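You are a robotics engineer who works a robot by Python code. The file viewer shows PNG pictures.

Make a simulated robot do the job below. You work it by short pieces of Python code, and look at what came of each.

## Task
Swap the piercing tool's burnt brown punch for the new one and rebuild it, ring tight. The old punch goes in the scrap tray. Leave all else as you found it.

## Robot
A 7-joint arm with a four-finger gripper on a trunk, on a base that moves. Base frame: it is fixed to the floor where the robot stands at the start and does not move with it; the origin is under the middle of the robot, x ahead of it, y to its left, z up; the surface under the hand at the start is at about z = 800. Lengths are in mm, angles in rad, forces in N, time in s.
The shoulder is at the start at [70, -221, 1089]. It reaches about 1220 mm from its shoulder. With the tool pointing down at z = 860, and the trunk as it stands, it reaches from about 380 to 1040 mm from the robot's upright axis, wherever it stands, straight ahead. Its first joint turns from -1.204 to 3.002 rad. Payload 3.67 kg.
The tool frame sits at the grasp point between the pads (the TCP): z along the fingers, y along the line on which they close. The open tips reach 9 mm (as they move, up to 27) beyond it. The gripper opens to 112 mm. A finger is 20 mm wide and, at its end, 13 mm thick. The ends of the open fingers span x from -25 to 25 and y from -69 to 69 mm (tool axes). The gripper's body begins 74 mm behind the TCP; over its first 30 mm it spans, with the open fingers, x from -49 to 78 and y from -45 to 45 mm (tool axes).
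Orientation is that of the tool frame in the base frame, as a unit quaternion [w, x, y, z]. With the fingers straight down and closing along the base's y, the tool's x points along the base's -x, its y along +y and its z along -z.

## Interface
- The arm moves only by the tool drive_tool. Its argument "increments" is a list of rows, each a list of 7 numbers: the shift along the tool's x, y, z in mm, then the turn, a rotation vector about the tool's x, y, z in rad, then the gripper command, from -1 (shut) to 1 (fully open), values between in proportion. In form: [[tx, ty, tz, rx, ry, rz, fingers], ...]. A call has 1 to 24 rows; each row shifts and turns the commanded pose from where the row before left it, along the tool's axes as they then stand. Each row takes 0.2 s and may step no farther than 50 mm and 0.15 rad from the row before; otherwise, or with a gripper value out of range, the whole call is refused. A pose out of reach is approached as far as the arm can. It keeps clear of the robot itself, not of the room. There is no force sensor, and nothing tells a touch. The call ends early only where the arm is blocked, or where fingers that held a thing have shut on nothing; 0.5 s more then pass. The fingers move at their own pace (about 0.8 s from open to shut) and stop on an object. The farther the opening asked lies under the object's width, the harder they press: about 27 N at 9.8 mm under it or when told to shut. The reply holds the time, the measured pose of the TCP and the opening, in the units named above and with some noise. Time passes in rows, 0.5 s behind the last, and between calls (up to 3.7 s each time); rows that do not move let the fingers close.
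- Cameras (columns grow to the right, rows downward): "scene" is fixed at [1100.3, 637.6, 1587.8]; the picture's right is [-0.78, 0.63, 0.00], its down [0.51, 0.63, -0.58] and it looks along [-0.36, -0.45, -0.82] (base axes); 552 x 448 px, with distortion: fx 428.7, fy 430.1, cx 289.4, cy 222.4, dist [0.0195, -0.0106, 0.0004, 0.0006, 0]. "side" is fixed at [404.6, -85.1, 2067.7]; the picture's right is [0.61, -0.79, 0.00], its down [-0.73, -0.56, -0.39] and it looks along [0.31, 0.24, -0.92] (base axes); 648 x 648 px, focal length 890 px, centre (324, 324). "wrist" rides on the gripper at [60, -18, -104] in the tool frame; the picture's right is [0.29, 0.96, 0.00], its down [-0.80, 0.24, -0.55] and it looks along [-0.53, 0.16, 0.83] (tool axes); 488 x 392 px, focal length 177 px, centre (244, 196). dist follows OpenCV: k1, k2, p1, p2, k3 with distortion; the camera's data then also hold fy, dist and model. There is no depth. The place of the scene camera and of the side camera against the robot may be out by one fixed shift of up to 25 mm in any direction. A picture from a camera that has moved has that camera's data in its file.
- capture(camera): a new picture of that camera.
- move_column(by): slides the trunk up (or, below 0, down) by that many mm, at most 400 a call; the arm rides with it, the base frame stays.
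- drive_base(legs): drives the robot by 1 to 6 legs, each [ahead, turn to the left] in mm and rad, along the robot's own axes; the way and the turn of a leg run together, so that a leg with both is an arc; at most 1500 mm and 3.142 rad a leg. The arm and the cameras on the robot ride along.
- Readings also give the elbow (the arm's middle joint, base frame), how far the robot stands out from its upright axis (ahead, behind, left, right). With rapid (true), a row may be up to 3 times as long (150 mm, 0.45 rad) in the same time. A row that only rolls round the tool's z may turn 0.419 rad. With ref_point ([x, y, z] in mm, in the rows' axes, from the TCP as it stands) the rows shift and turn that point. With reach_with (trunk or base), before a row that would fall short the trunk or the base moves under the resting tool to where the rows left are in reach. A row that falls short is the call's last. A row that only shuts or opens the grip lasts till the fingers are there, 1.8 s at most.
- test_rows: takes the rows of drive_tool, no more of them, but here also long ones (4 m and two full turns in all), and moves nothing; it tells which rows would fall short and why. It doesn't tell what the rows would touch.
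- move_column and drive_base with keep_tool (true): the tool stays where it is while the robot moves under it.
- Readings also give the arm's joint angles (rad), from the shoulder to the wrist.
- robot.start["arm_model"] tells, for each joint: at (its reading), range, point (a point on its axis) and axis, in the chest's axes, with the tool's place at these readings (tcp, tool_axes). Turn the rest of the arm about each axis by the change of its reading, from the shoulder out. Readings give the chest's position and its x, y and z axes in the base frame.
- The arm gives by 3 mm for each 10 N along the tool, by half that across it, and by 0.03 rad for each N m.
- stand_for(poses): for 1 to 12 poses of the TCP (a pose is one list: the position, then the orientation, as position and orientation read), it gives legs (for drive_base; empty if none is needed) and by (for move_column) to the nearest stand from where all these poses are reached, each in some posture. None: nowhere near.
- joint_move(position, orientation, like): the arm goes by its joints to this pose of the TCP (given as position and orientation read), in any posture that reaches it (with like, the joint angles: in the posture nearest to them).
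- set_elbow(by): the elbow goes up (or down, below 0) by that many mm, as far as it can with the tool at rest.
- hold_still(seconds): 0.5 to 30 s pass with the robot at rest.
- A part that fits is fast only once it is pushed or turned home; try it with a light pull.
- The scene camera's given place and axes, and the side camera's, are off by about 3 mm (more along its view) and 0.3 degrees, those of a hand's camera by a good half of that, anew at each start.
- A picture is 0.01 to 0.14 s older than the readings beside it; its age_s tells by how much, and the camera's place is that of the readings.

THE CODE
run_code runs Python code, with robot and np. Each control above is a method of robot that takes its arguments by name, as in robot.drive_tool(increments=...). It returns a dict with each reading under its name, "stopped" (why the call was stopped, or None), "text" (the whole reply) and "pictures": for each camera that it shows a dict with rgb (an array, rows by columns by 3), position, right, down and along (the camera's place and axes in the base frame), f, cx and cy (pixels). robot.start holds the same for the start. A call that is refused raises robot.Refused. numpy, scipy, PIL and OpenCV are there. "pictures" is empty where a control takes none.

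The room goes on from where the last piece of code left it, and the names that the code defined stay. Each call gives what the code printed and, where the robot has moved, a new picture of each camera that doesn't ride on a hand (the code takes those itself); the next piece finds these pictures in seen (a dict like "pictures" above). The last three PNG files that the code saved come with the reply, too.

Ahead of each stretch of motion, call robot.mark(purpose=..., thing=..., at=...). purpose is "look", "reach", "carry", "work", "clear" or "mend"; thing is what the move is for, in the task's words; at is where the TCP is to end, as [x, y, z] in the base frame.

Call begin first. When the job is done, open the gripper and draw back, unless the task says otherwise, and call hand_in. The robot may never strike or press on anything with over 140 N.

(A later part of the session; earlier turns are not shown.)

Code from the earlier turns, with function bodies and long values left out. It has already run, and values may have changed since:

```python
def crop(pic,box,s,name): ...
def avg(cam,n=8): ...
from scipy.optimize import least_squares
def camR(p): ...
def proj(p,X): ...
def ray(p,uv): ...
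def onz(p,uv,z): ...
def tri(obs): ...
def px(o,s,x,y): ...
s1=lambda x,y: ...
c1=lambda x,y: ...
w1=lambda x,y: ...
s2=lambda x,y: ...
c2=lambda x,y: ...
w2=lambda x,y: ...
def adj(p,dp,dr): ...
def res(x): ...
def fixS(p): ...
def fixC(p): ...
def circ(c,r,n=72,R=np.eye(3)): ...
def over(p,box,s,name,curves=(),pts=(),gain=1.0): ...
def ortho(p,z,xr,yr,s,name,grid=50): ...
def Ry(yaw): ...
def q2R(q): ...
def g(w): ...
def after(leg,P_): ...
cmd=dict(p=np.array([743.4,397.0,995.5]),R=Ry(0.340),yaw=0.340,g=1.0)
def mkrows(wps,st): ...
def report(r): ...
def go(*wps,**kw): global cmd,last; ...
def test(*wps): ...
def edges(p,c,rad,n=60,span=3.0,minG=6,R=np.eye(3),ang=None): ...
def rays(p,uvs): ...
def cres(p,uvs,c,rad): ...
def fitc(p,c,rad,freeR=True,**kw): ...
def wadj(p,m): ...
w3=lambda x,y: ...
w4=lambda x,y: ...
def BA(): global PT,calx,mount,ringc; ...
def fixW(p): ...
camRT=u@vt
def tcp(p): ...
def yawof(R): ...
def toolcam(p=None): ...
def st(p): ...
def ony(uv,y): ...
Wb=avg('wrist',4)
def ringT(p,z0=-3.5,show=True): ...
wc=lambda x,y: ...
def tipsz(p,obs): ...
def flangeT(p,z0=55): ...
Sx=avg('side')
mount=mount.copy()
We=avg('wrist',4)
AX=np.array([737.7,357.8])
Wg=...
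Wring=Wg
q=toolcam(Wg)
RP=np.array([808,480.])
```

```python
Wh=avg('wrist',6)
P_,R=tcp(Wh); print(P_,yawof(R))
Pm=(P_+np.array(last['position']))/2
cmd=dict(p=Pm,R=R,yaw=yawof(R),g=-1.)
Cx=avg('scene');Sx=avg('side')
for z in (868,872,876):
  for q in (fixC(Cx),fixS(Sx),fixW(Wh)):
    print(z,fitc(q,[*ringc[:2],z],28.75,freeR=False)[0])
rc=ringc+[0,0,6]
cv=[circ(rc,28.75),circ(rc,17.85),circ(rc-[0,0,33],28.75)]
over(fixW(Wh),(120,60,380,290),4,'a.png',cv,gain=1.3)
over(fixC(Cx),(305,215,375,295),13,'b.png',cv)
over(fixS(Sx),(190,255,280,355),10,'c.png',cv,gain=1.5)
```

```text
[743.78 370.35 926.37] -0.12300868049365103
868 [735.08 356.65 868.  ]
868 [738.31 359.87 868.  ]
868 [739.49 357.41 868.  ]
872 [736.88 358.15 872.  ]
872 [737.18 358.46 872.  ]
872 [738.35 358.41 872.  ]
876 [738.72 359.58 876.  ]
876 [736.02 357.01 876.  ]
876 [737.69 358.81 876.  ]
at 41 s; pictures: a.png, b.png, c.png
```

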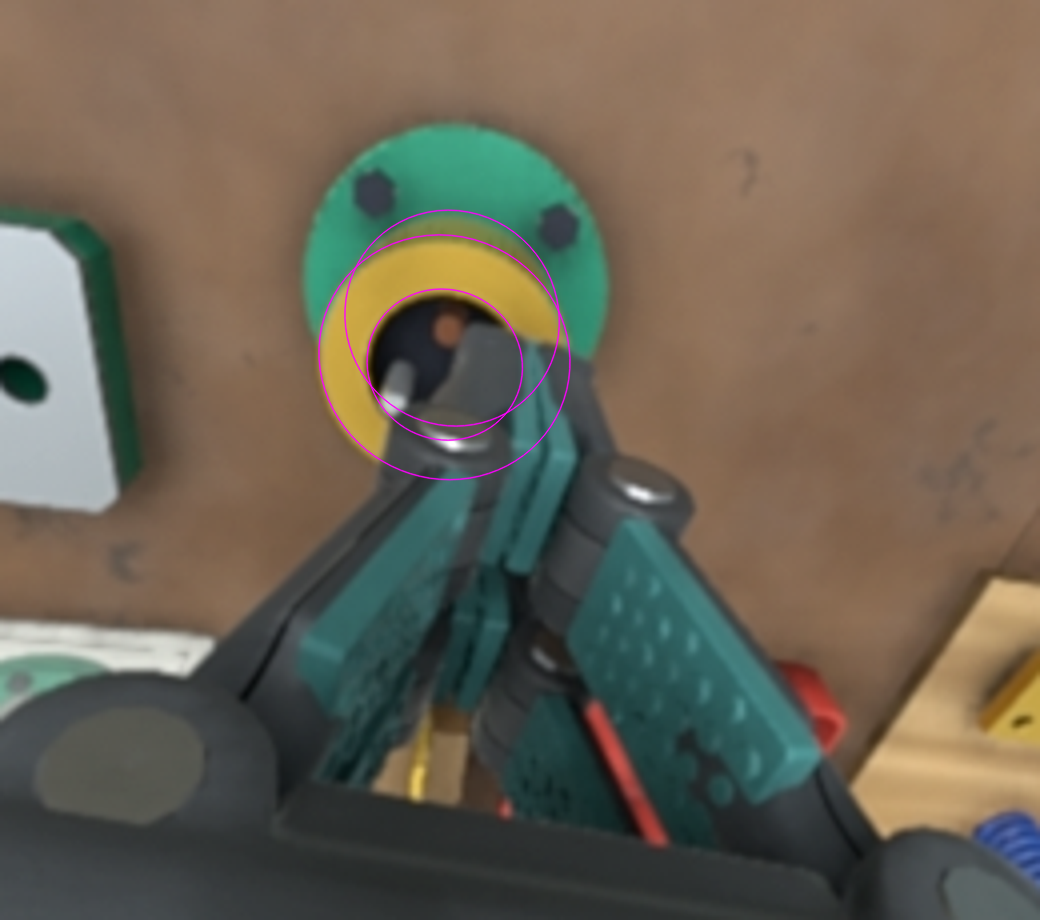

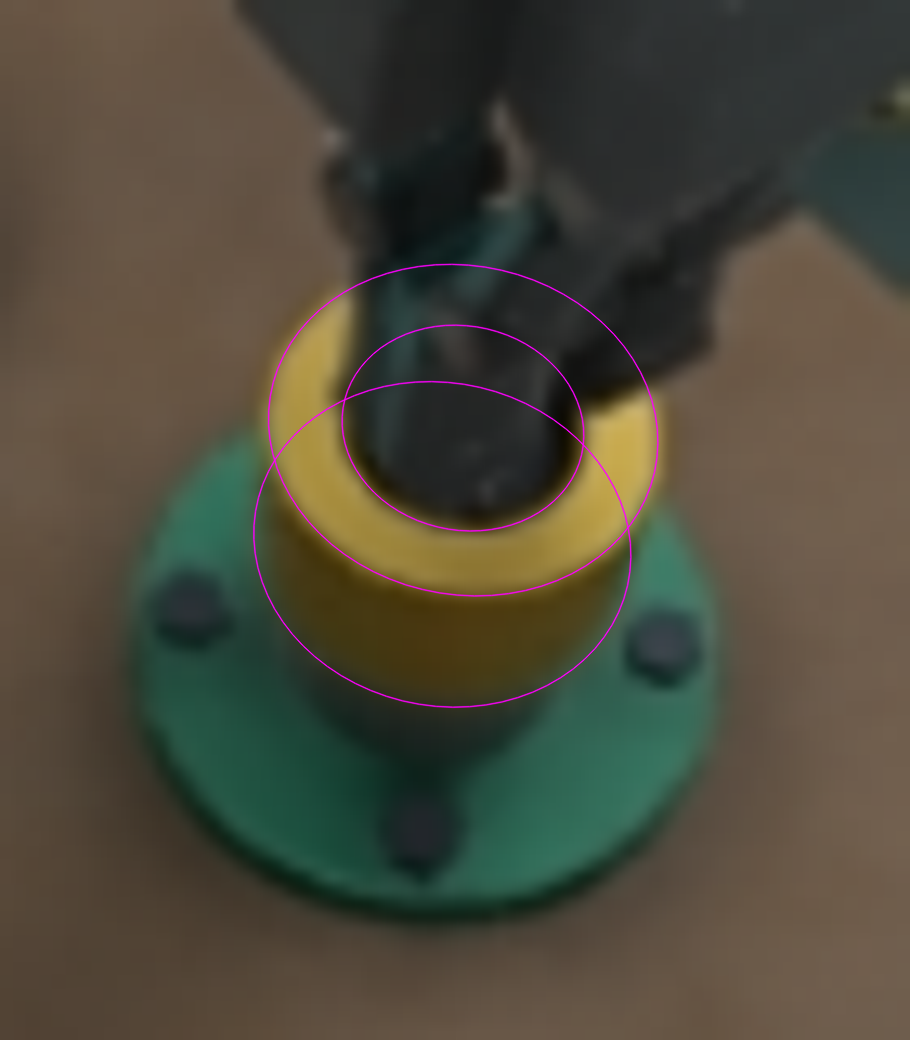

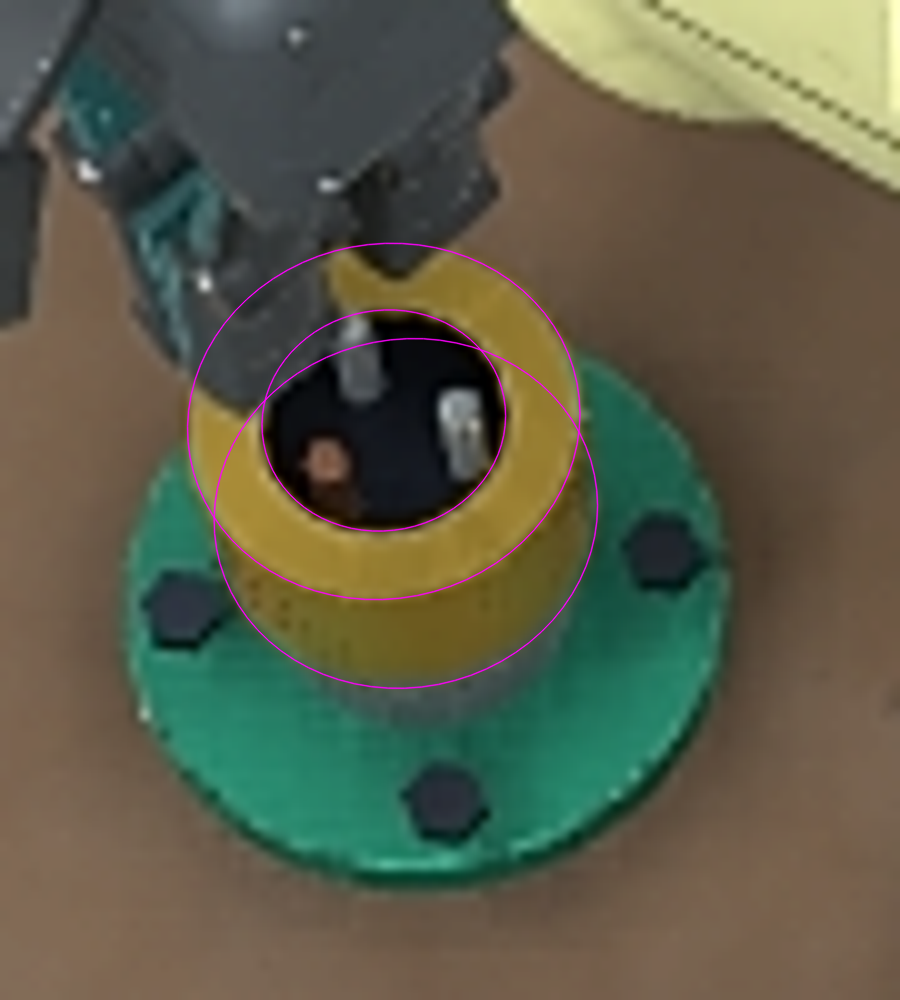

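```python
tipsz(Wring,dict(pA=wc(540,494),pB=wc(422,478)))
q=toolcam(Wring)
for nm,p in (('Wb',Wb),('We',We),('Wring',Wring)):
    rt=ringT(p)
    q=toolcam(p)
    for z in (56,60,64): print('  ',z,fitc(q,[0,0,z],46,span=4,ang=(-1.3,0.9),n=40)[:2])
crop(Wring,(190,130,300,240),9,'a.png')
over(Wring,(190,130,300,240),9,'a.png',gain=2.5)
```

```text
pA tip above ring [2.43] [ 0.62 -0.06]
pB tip above ring [2.51] [0.77 0.11]
ring in tool [ 0.18  0.13 -2.12] base [738.83 359.68 866.77]
   56 (array([-0.94,  0.33, 56.  ]), np.float64(46.79804931576615))
   60 (array([-2.47,  0.78, 60.  ]), np.float64(47.92304983155566))
   64 (array([-4.1 ,  1.25, 64.  ]), np.float64(49.13215303635424))
ring in tool [ 1.07 -0.   -1.89] base [738.3  359.81 868.16]
   56 (array([ 0.62, -0.08, 56.  ]), np.float64(46.29150178248433))
   60 (array([-0.9 ,  0.38, 60.  ]), np.float64(47.4248346306553))
   64 (array([-2.53,  0.8 , 64.  ]), np.float64(48.655758630460404))
ring in tool [ 0.12  0.04 -1.78] base [736.73 359.91 876.99]
   56 (array([ 3.64, -2.07, 56.  ]), np.float64(43.70805118410669))
   60 (array([ 2.17, -1.67, 60.  ]), np.float64(44.79868615056702))
   64 (array([ 0.66, -1.29, 64.  ]), np.float64(45.9155787341289))
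at 41 s; pictures: a.png
```

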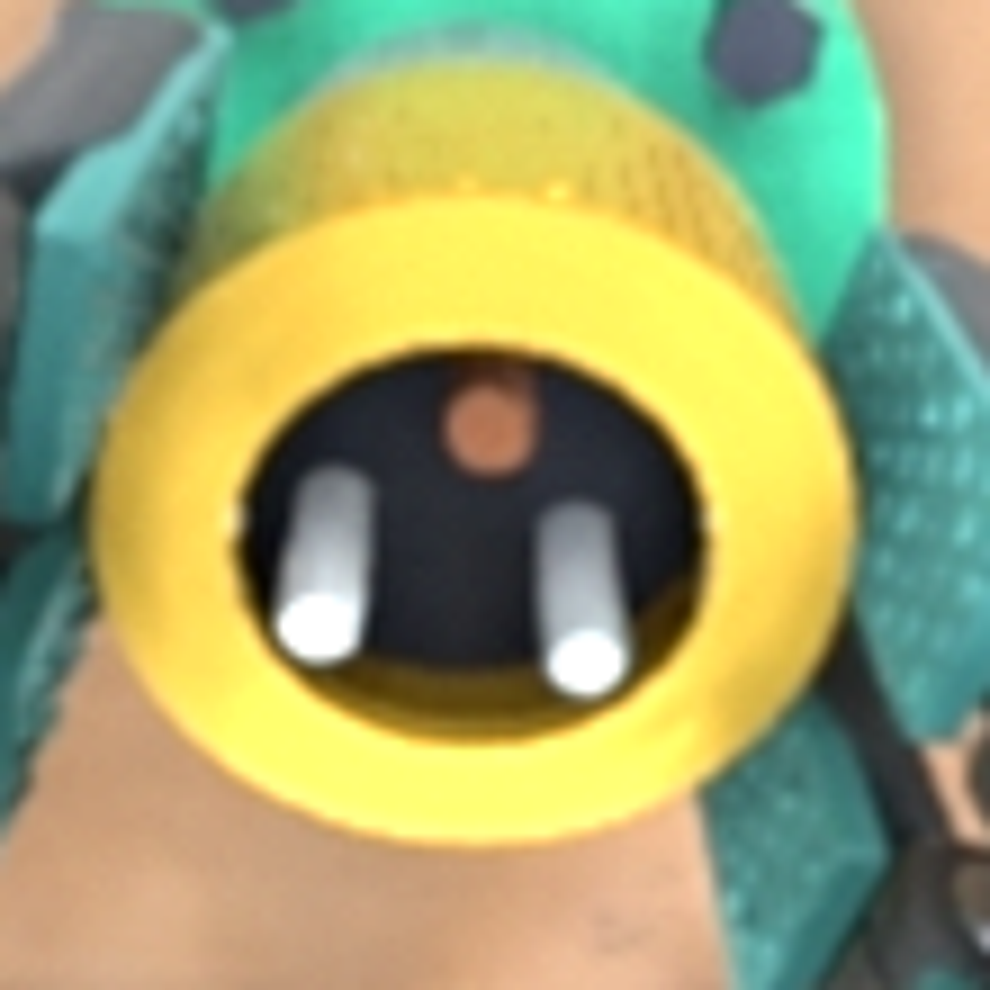

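```python
mount[:3]+=camRT.T@np.array([-0.8,0,0])
AX=np.array([738.1,358.1])
robot.mark(purpose='mend',thing='ring',at=[*AX,868])
go(dict(p=[739.5,361,917],w=74,n=2,yaw=-0.35),dict(p=[*AX,903],n=1,yaw=-0.48),dict(p=[*AX,867.5],n=3,yaw=-0.8))
Wi=avg('wrist',6); st(Wi); ringT(Wi,-5)
over(fixW(Wi),(120,80,380,290),4,'a.png',gain=1.0)
```

```text
t 42.3 stop None pos [736.7 356.2 869.2] err [-1.4 -1.9  1.7] roterr(mrad) [0.78 1.84 0.72] yaw cmd -0.800 w 74.4 q [2.304, -0.066, 0.618, 1.707, -0.597, -0.771, 2.079] chest z 1088.9
tcp [737.57 357.74 867.45] err [-0.53 -0.36 -0.05] rot err [-0.43  2.95 -0.89]
ring in tool [-0.27 -0.   -4.6 ] base [737.77 357.55 872.05]
at 42 s; pictures: scene, side, a.png
```

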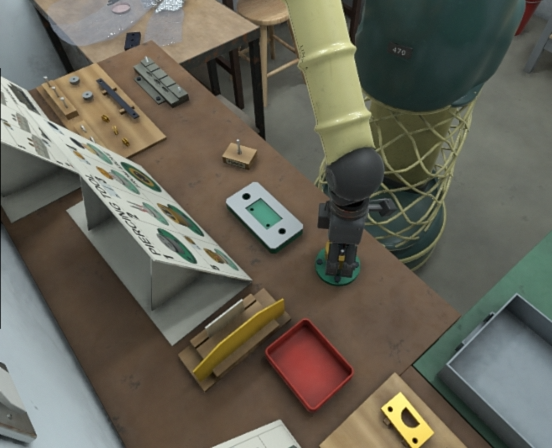

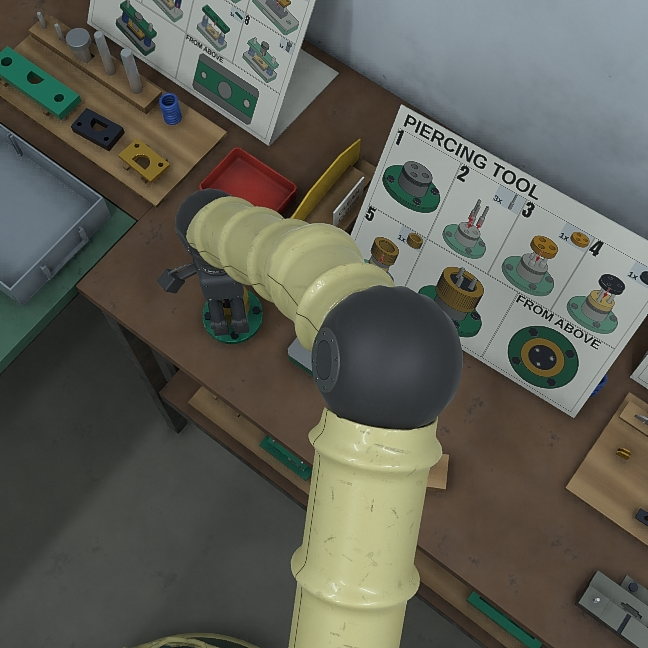

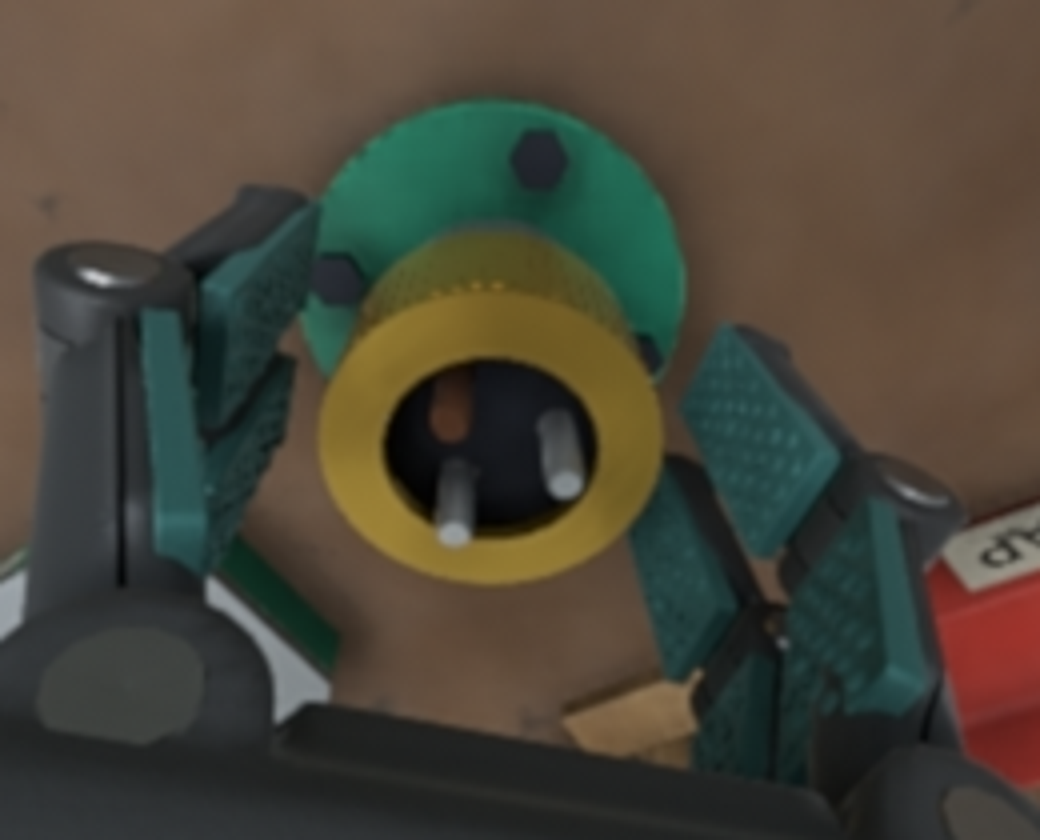

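```python
robot.mark(purpose='mend',thing='ring',at=[*AX,900])
def flT(p,z0):
    q=toolcam(p); c,rr,e=fitc(q,[0,0,z0],46,span=4,ang=(-1.4,0.9),n=50)
    o=least_squares(lambda x:cres(q,e,x,46),c); return o.x
print(flT(Wi,58))
go(dict(w=0,n=1))
for z1,y1 in [(874,-.55),(880,-.35),(887,-.15),(897,0)]:
    go(dict(p=[*AX,z1],yaw=y1,n=2))
    Wg=avg('wrist',4); st(Wg); rt=ringT(Wg); print('flange',flT(Wg,z1-810.5))
    if (tcp(Wg)[0][2]+last['position'][2])/2-z1<-2.2 or rt[2]>-2: break
over(fixW(Wg),(120,80,380,290),4,'a.png',gain=1.5)
Cx=avg('scene');Sx=avg('side')
over(fixC(Cx),(305,215,375,295),13,'b.png')
over(fixS(Sx),(190,255,280,355),10,'c.png',gain=1.5)
```

```text
[-0.18 -0.14 58.55]
t 43.3 stop None pos [738.  357.  868.8] err [-0.1 -1.1  1.3] roterr(mrad) [ 4.46  0.28 -3.74] yaw cmd -0.800 w 56.0 q [2.306, -0.066, 0.618, 1.707, -0.595, -0.77, 2.079] chest z 1088.8
t 44.2 stop None pos [737.3 357.2 871.9] err [-0.8 -0.9 -2.1] roterr(mrad) [  2.76  -4.94 -17.59] yaw cmd -0.550 w 54.2 q [2.283, -0.03, 0.661, 1.709, -0.675, -0.803, 1.902] chest z 1087.4
tcp [739.21 357.24 870.81] err [ 1.11 -0.86 -3.19] rot err [  0.33  -1.9  -17.85]
ring in tool [ 0.05  0.06 -1.96] base [739.2  357.31 872.77]
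flange [ 0.53 -0.22 60.55]
at 44 s; pictures: scene, side, a.png, b.png, c.png
```

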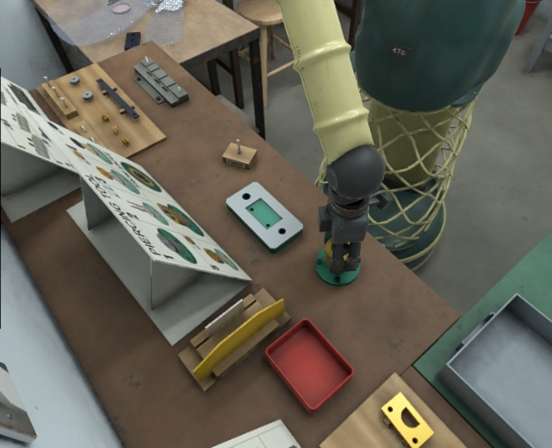

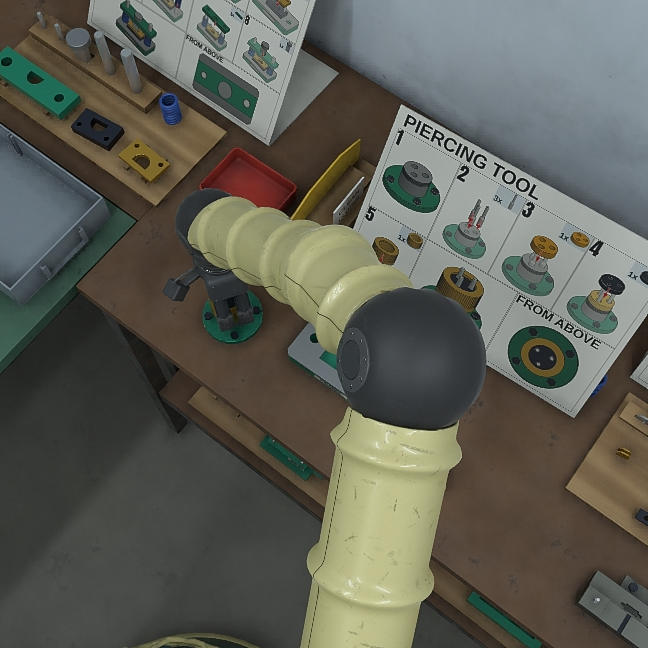

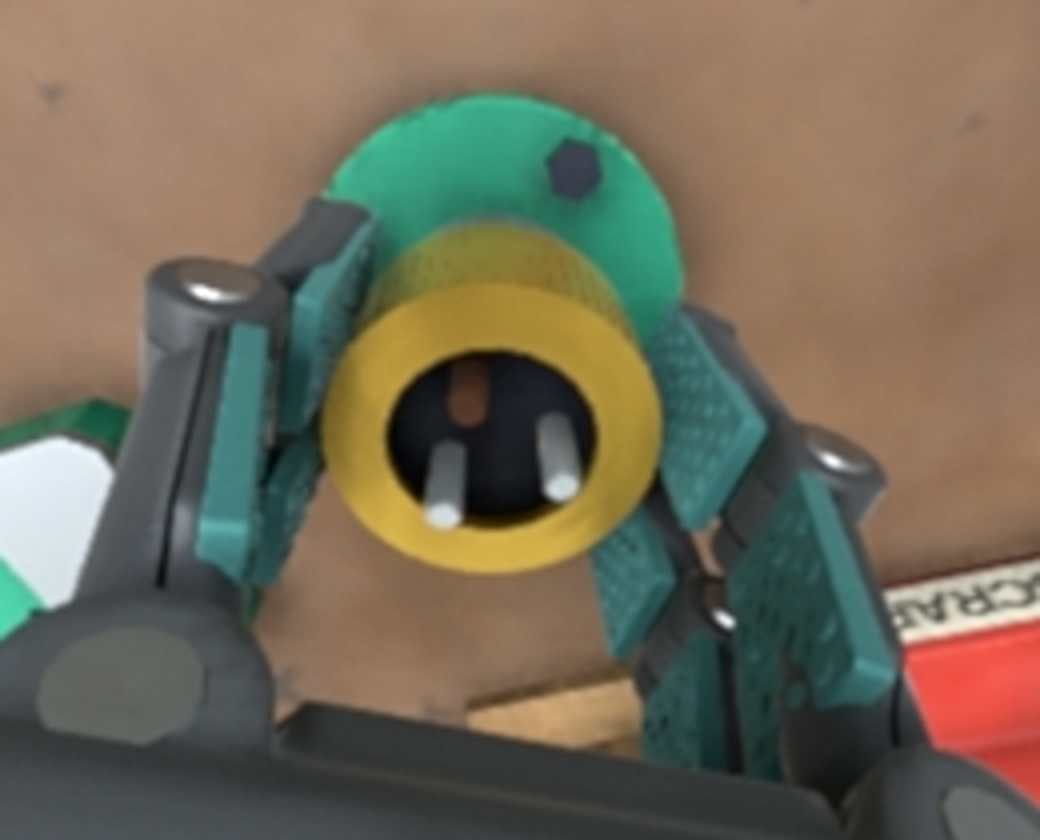

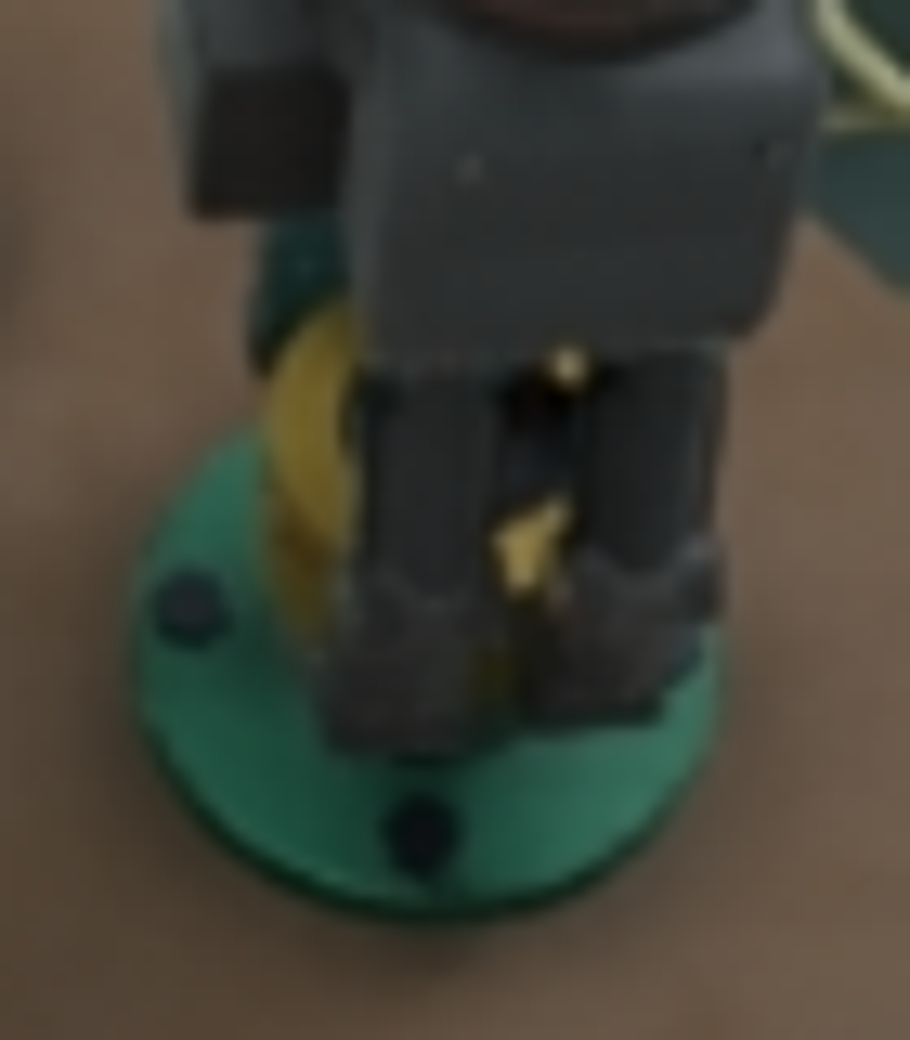

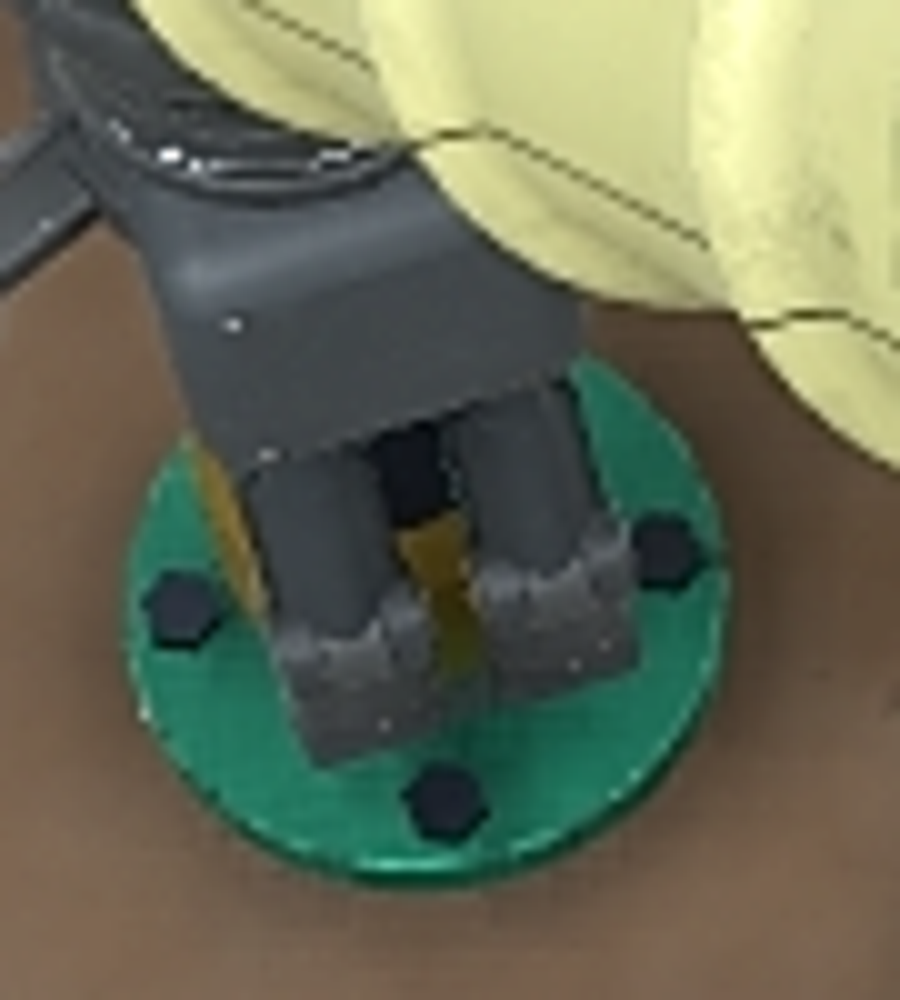

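```python
Wprev=Wg
go(dict(p=[*AX,875],yaw=-.41,n=1),dict(yaw=0.15,om=.2))
Wg=avg('wrist',6); st(Wg); rt=ringT(Wg); print('flange',flT(Wg,62))
over(Wprev,(190,125,300,235),9,'a.png',gain=1.5)
over(Wg,(190,125,300,235),9,'b.png',gain=1.5)
```

```text
t 45.4 stop None pos [738.5 357.1 875.7] err [ 0.4 -1.   0.7] roterr(mrad) [1.99 0.15 0.17] yaw cmd 0.150 w 54.2 q [2.21, 0.059, 0.777, 1.707, -0.853, -0.894, 1.304] chest z 1087.6
tcp [738.13 357.28 875.39] err [ 0.03 -0.82  0.39] rot err [ 2.09 -2.28 -0.22]
ring in tool [ 0.1   0.09 -2.03] base [738.01 357.35 877.42]
flange [ 0.55 -0.01 64.23]
at 45 s; pictures: scene, side, a.png, b.png
```

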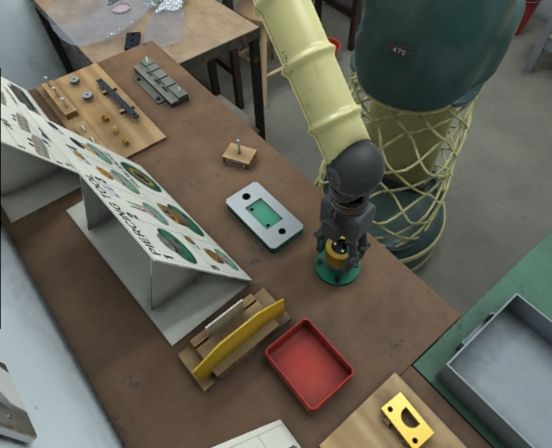

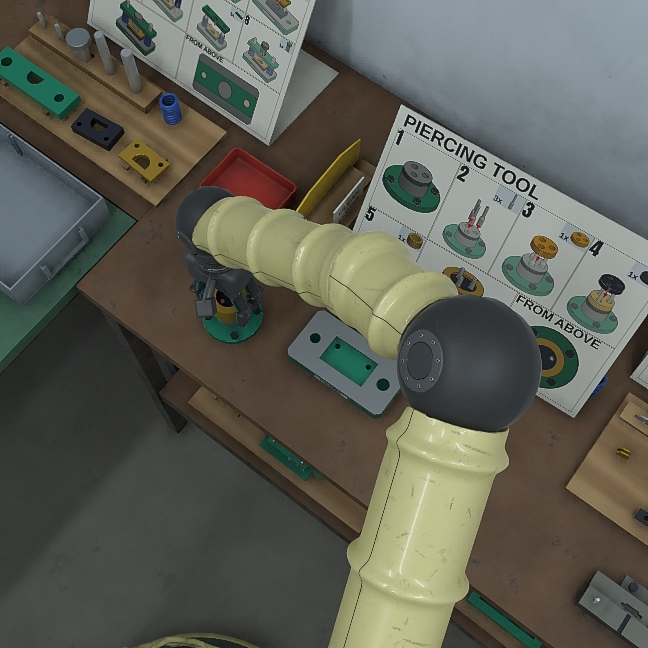

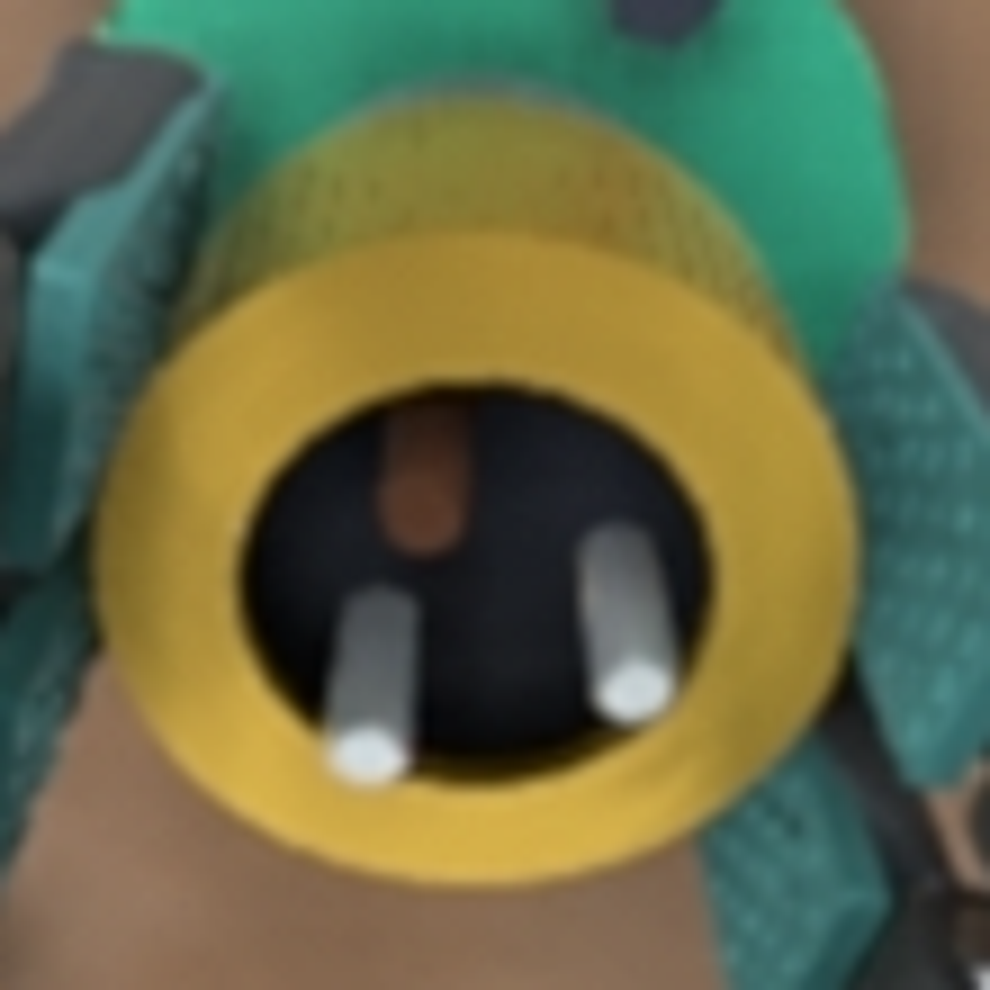

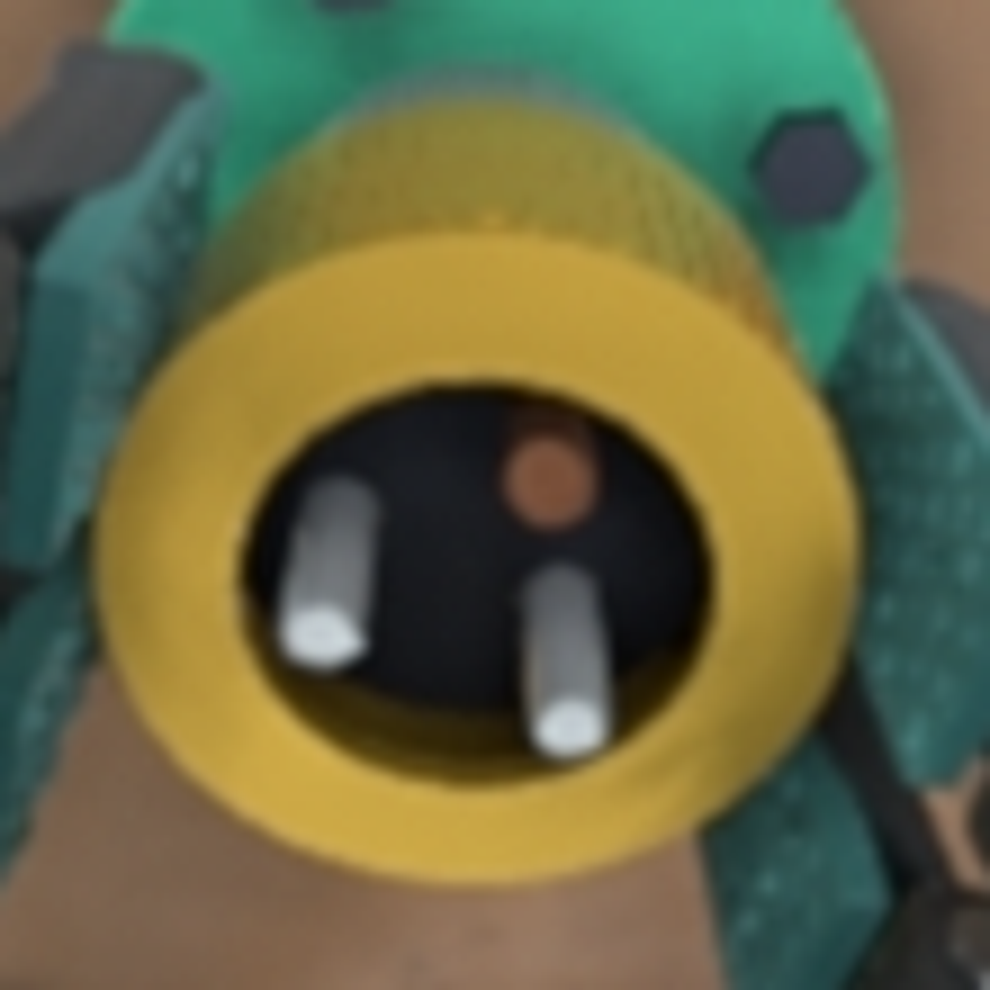

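```python
for z1,y1 in [(880,.35),(886,.55),(895,.7)]:
    go(dict(p=[*AX,z1],yaw=y1,n=2))
    Wg=avg('wrist',4); st(Wg); rt=ringT(Wg); print('flange',flT(Wg,z1-810.5))
    if (tcp(Wg)[0][2]+last['position'][2])/2-z1<-2.0 or rt[2]>-1: break
over(fixW(Wg),(120,80,380,290),4,'a.png',gain=1.5)
Cx=avg('scene');Sx=avg('side')
over(fixC(Cx),(305,215,375,295),13,'b.png')
over(fixS(Sx),(190,255,280,355),10,'c.png',gain=1.5)
```

```text
t 46.2 stop None pos [737.4 357.2 879.3] err [-0.7 -0.9 -0.7] roterr(mrad) [ 2.32 -1.62 -2.28] yaw cmd 0.350 w 54.2 q [2.19, 0.086, 0.813, 1.707, -0.895, -0.929, 1.133] chest z 1087.2
tcp [738.21 357.83 880.47] err [ 0.11 -0.27  0.47] rot err [ 1.58 -2.17 -2.66]
ring in tool [ 0.06  0.12 -1.97] base [738.1  357.92 882.43]
flange [-0.36 -0.26 70.59]
t 47.1 stop None pos [736.5 356.7 887.2] err [-1.6 -1.4  1.2] roterr(mrad) [ 1.93  0.54 -0.82] yaw cmd 0.550 w 54.2 q [2.169, 0.115, 0.857, 1.709, -0.941, -0.969, 0.96] chest z 1087.7
tcp [737.22 358.47 886.67] err [-0.88  0.37  0.67] rot err [ 1.95 -1.8  -3.41]
ring in tool [ 0.06  0.13 -1.95] base [737.09 358.55 888.62]
flange [-0.13 -0.09 77.6 ]
t 48.0 stop None pos [738.4 357.6 893.9] err [ 0.3 -0.5 -1.1] roterr(mrad) [3.07 3.25 4.2 ] yaw cmd 0.700 w 54.2 q [2.162, 0.133, 0.883, 1.707, -0.955, -0.997, 0.812] chest z 1087.7
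tcp [738.45 357.97 894.36] err [ 0.35 -0.13 -0.64] rot err [3.   0.07 4.25]
ring in tool [ 0.04  0.14 -1.91] base [738.33 358.04 896.26]
flange [ 0.16 -0.24 87.15]
at 48 s; pictures: scene, side, a.png, b.png, c.png
```

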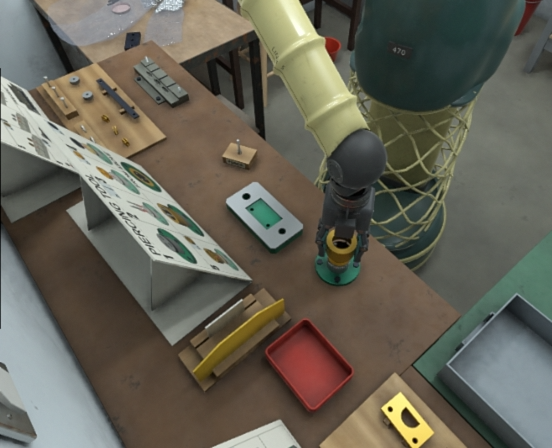

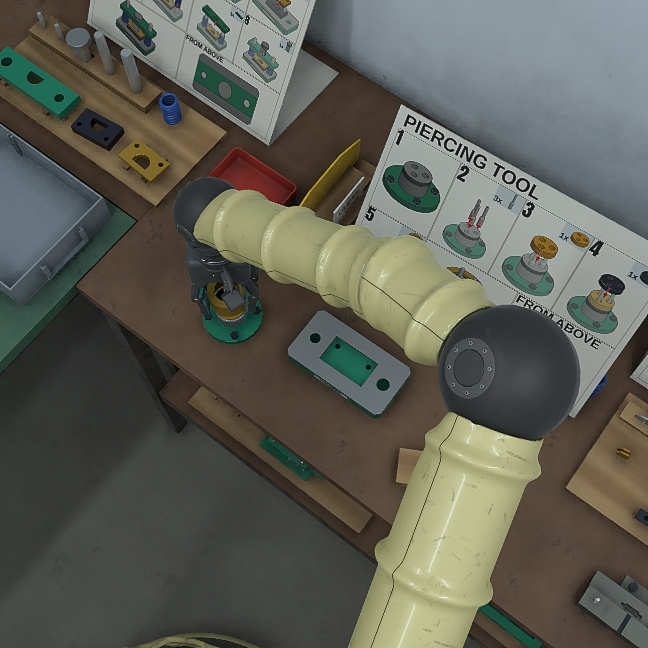

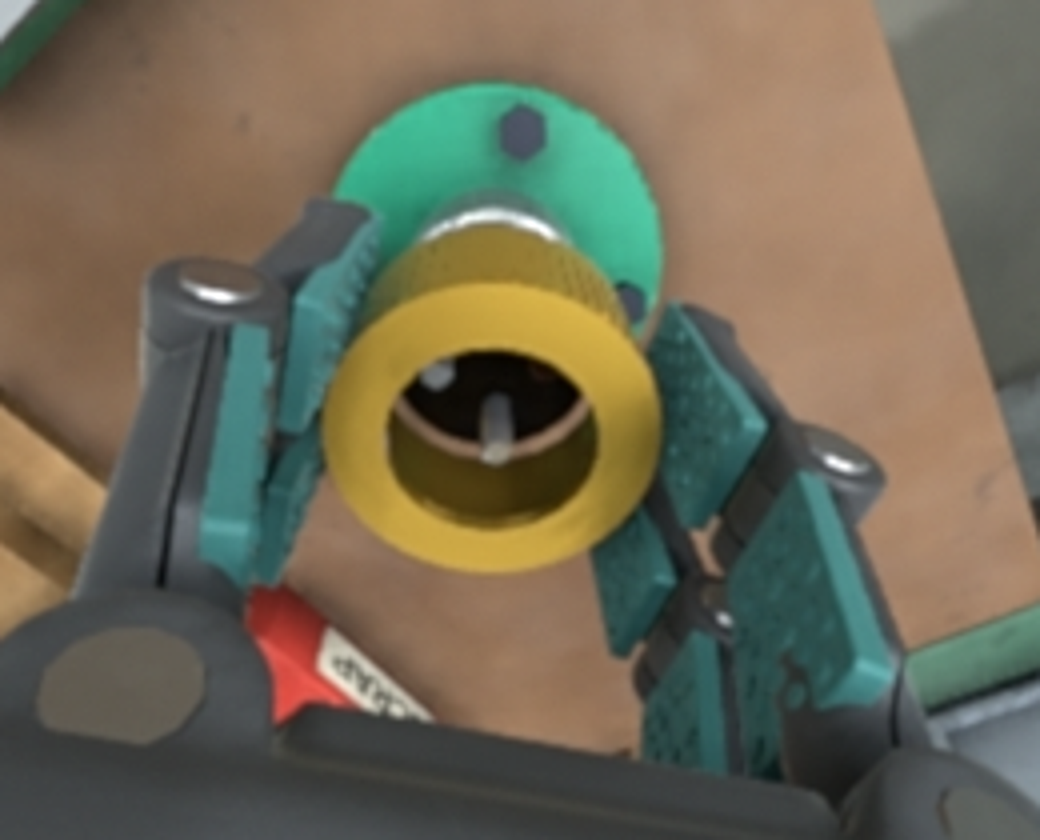

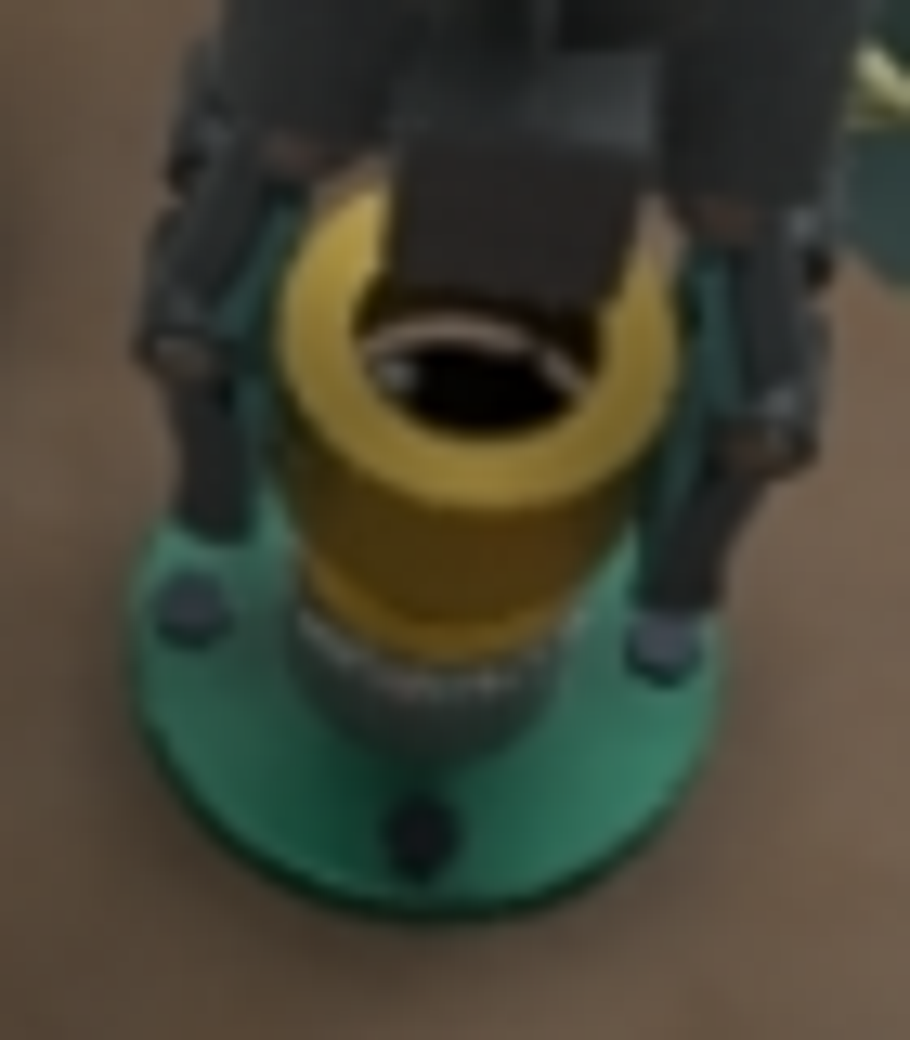

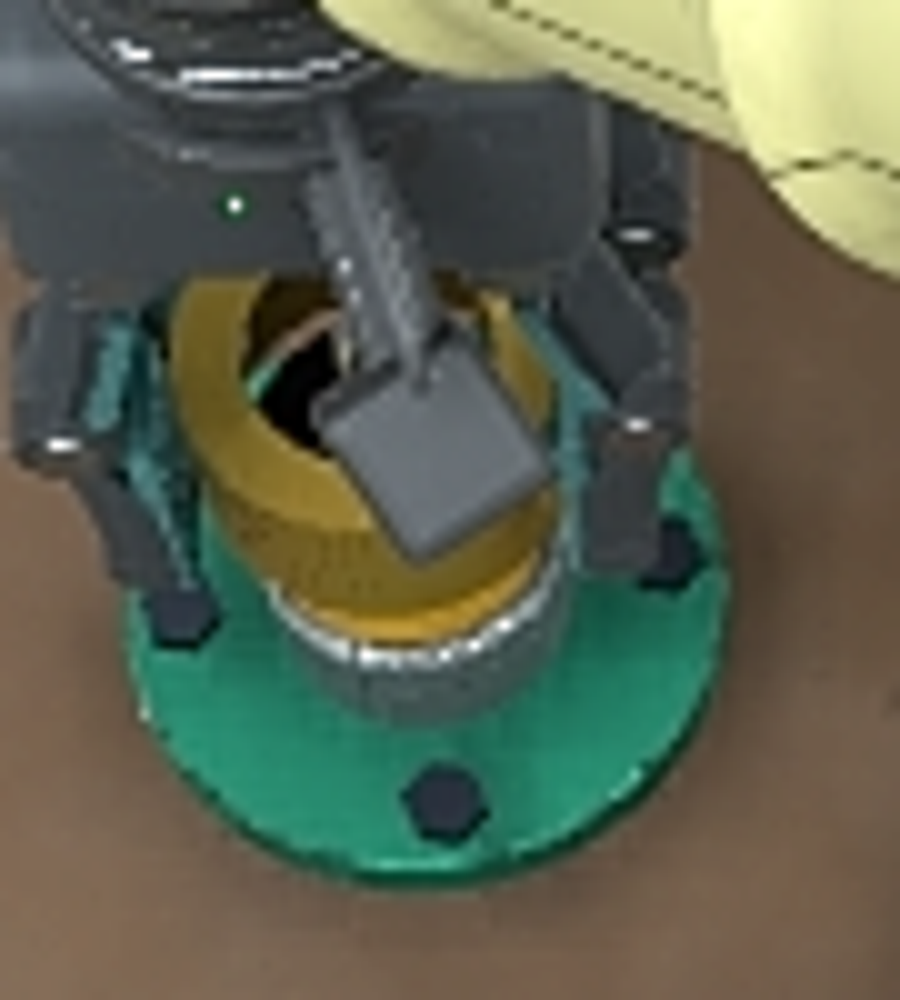

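```python
RP=np.array([806,507.])
robot.mark(purpose='carry',thing='ring',at=[*RP,832])
go(dict(p=[*AX,920],n=2),dict(p=[AX[0]+8,AX[1]+18,930],n=1,yaw=.65),dict(p=[790,472,915],n=3,yaw=.42),dict(p=[804,503,880],n=2,yaw=.35),dict(p=[*RP,838],n=2))
Wh=avg('wrist',4); st(Wh); ringT(Wh)
over(fixW(Wh),(0,0,488,392),2.5,'a.png',gain=1.0)
Cx=avg('scene');Sx=avg('side')
def stack(zs,r): return [circ([*ringc[:2],z],r) for z in zs]
cv=stack([860,852,842],22)
over(fixC(Cx),(315,230,365,280),20,'b.png',cv)
over(fixS(Sx),(200,275,264,339),16,'c.png',cv,gain=1.5)
```

```text
t 50.4 stop None pos [804.8 506.7 838.2] err [-1.2 -0.3  0.2] roterr(mrad) [ 1.62  2.32 -0.31] yaw cmd 0.350 w 54.2 q [1.957, -0.136, 0.855, 1.187, -0.845, -1.093, 0.983] chest z 1087.7
tcp [805.92 505.88 838.48] err [-0.08 -1.12  0.48] rot err [ 1.78 -0.18  2.  ]
ring in tool [ 0.21  0.04 -2.34] base [805.71 505.84 840.81]
at 50 s; pictures: scene, side, a.png, b.png, c.png
```

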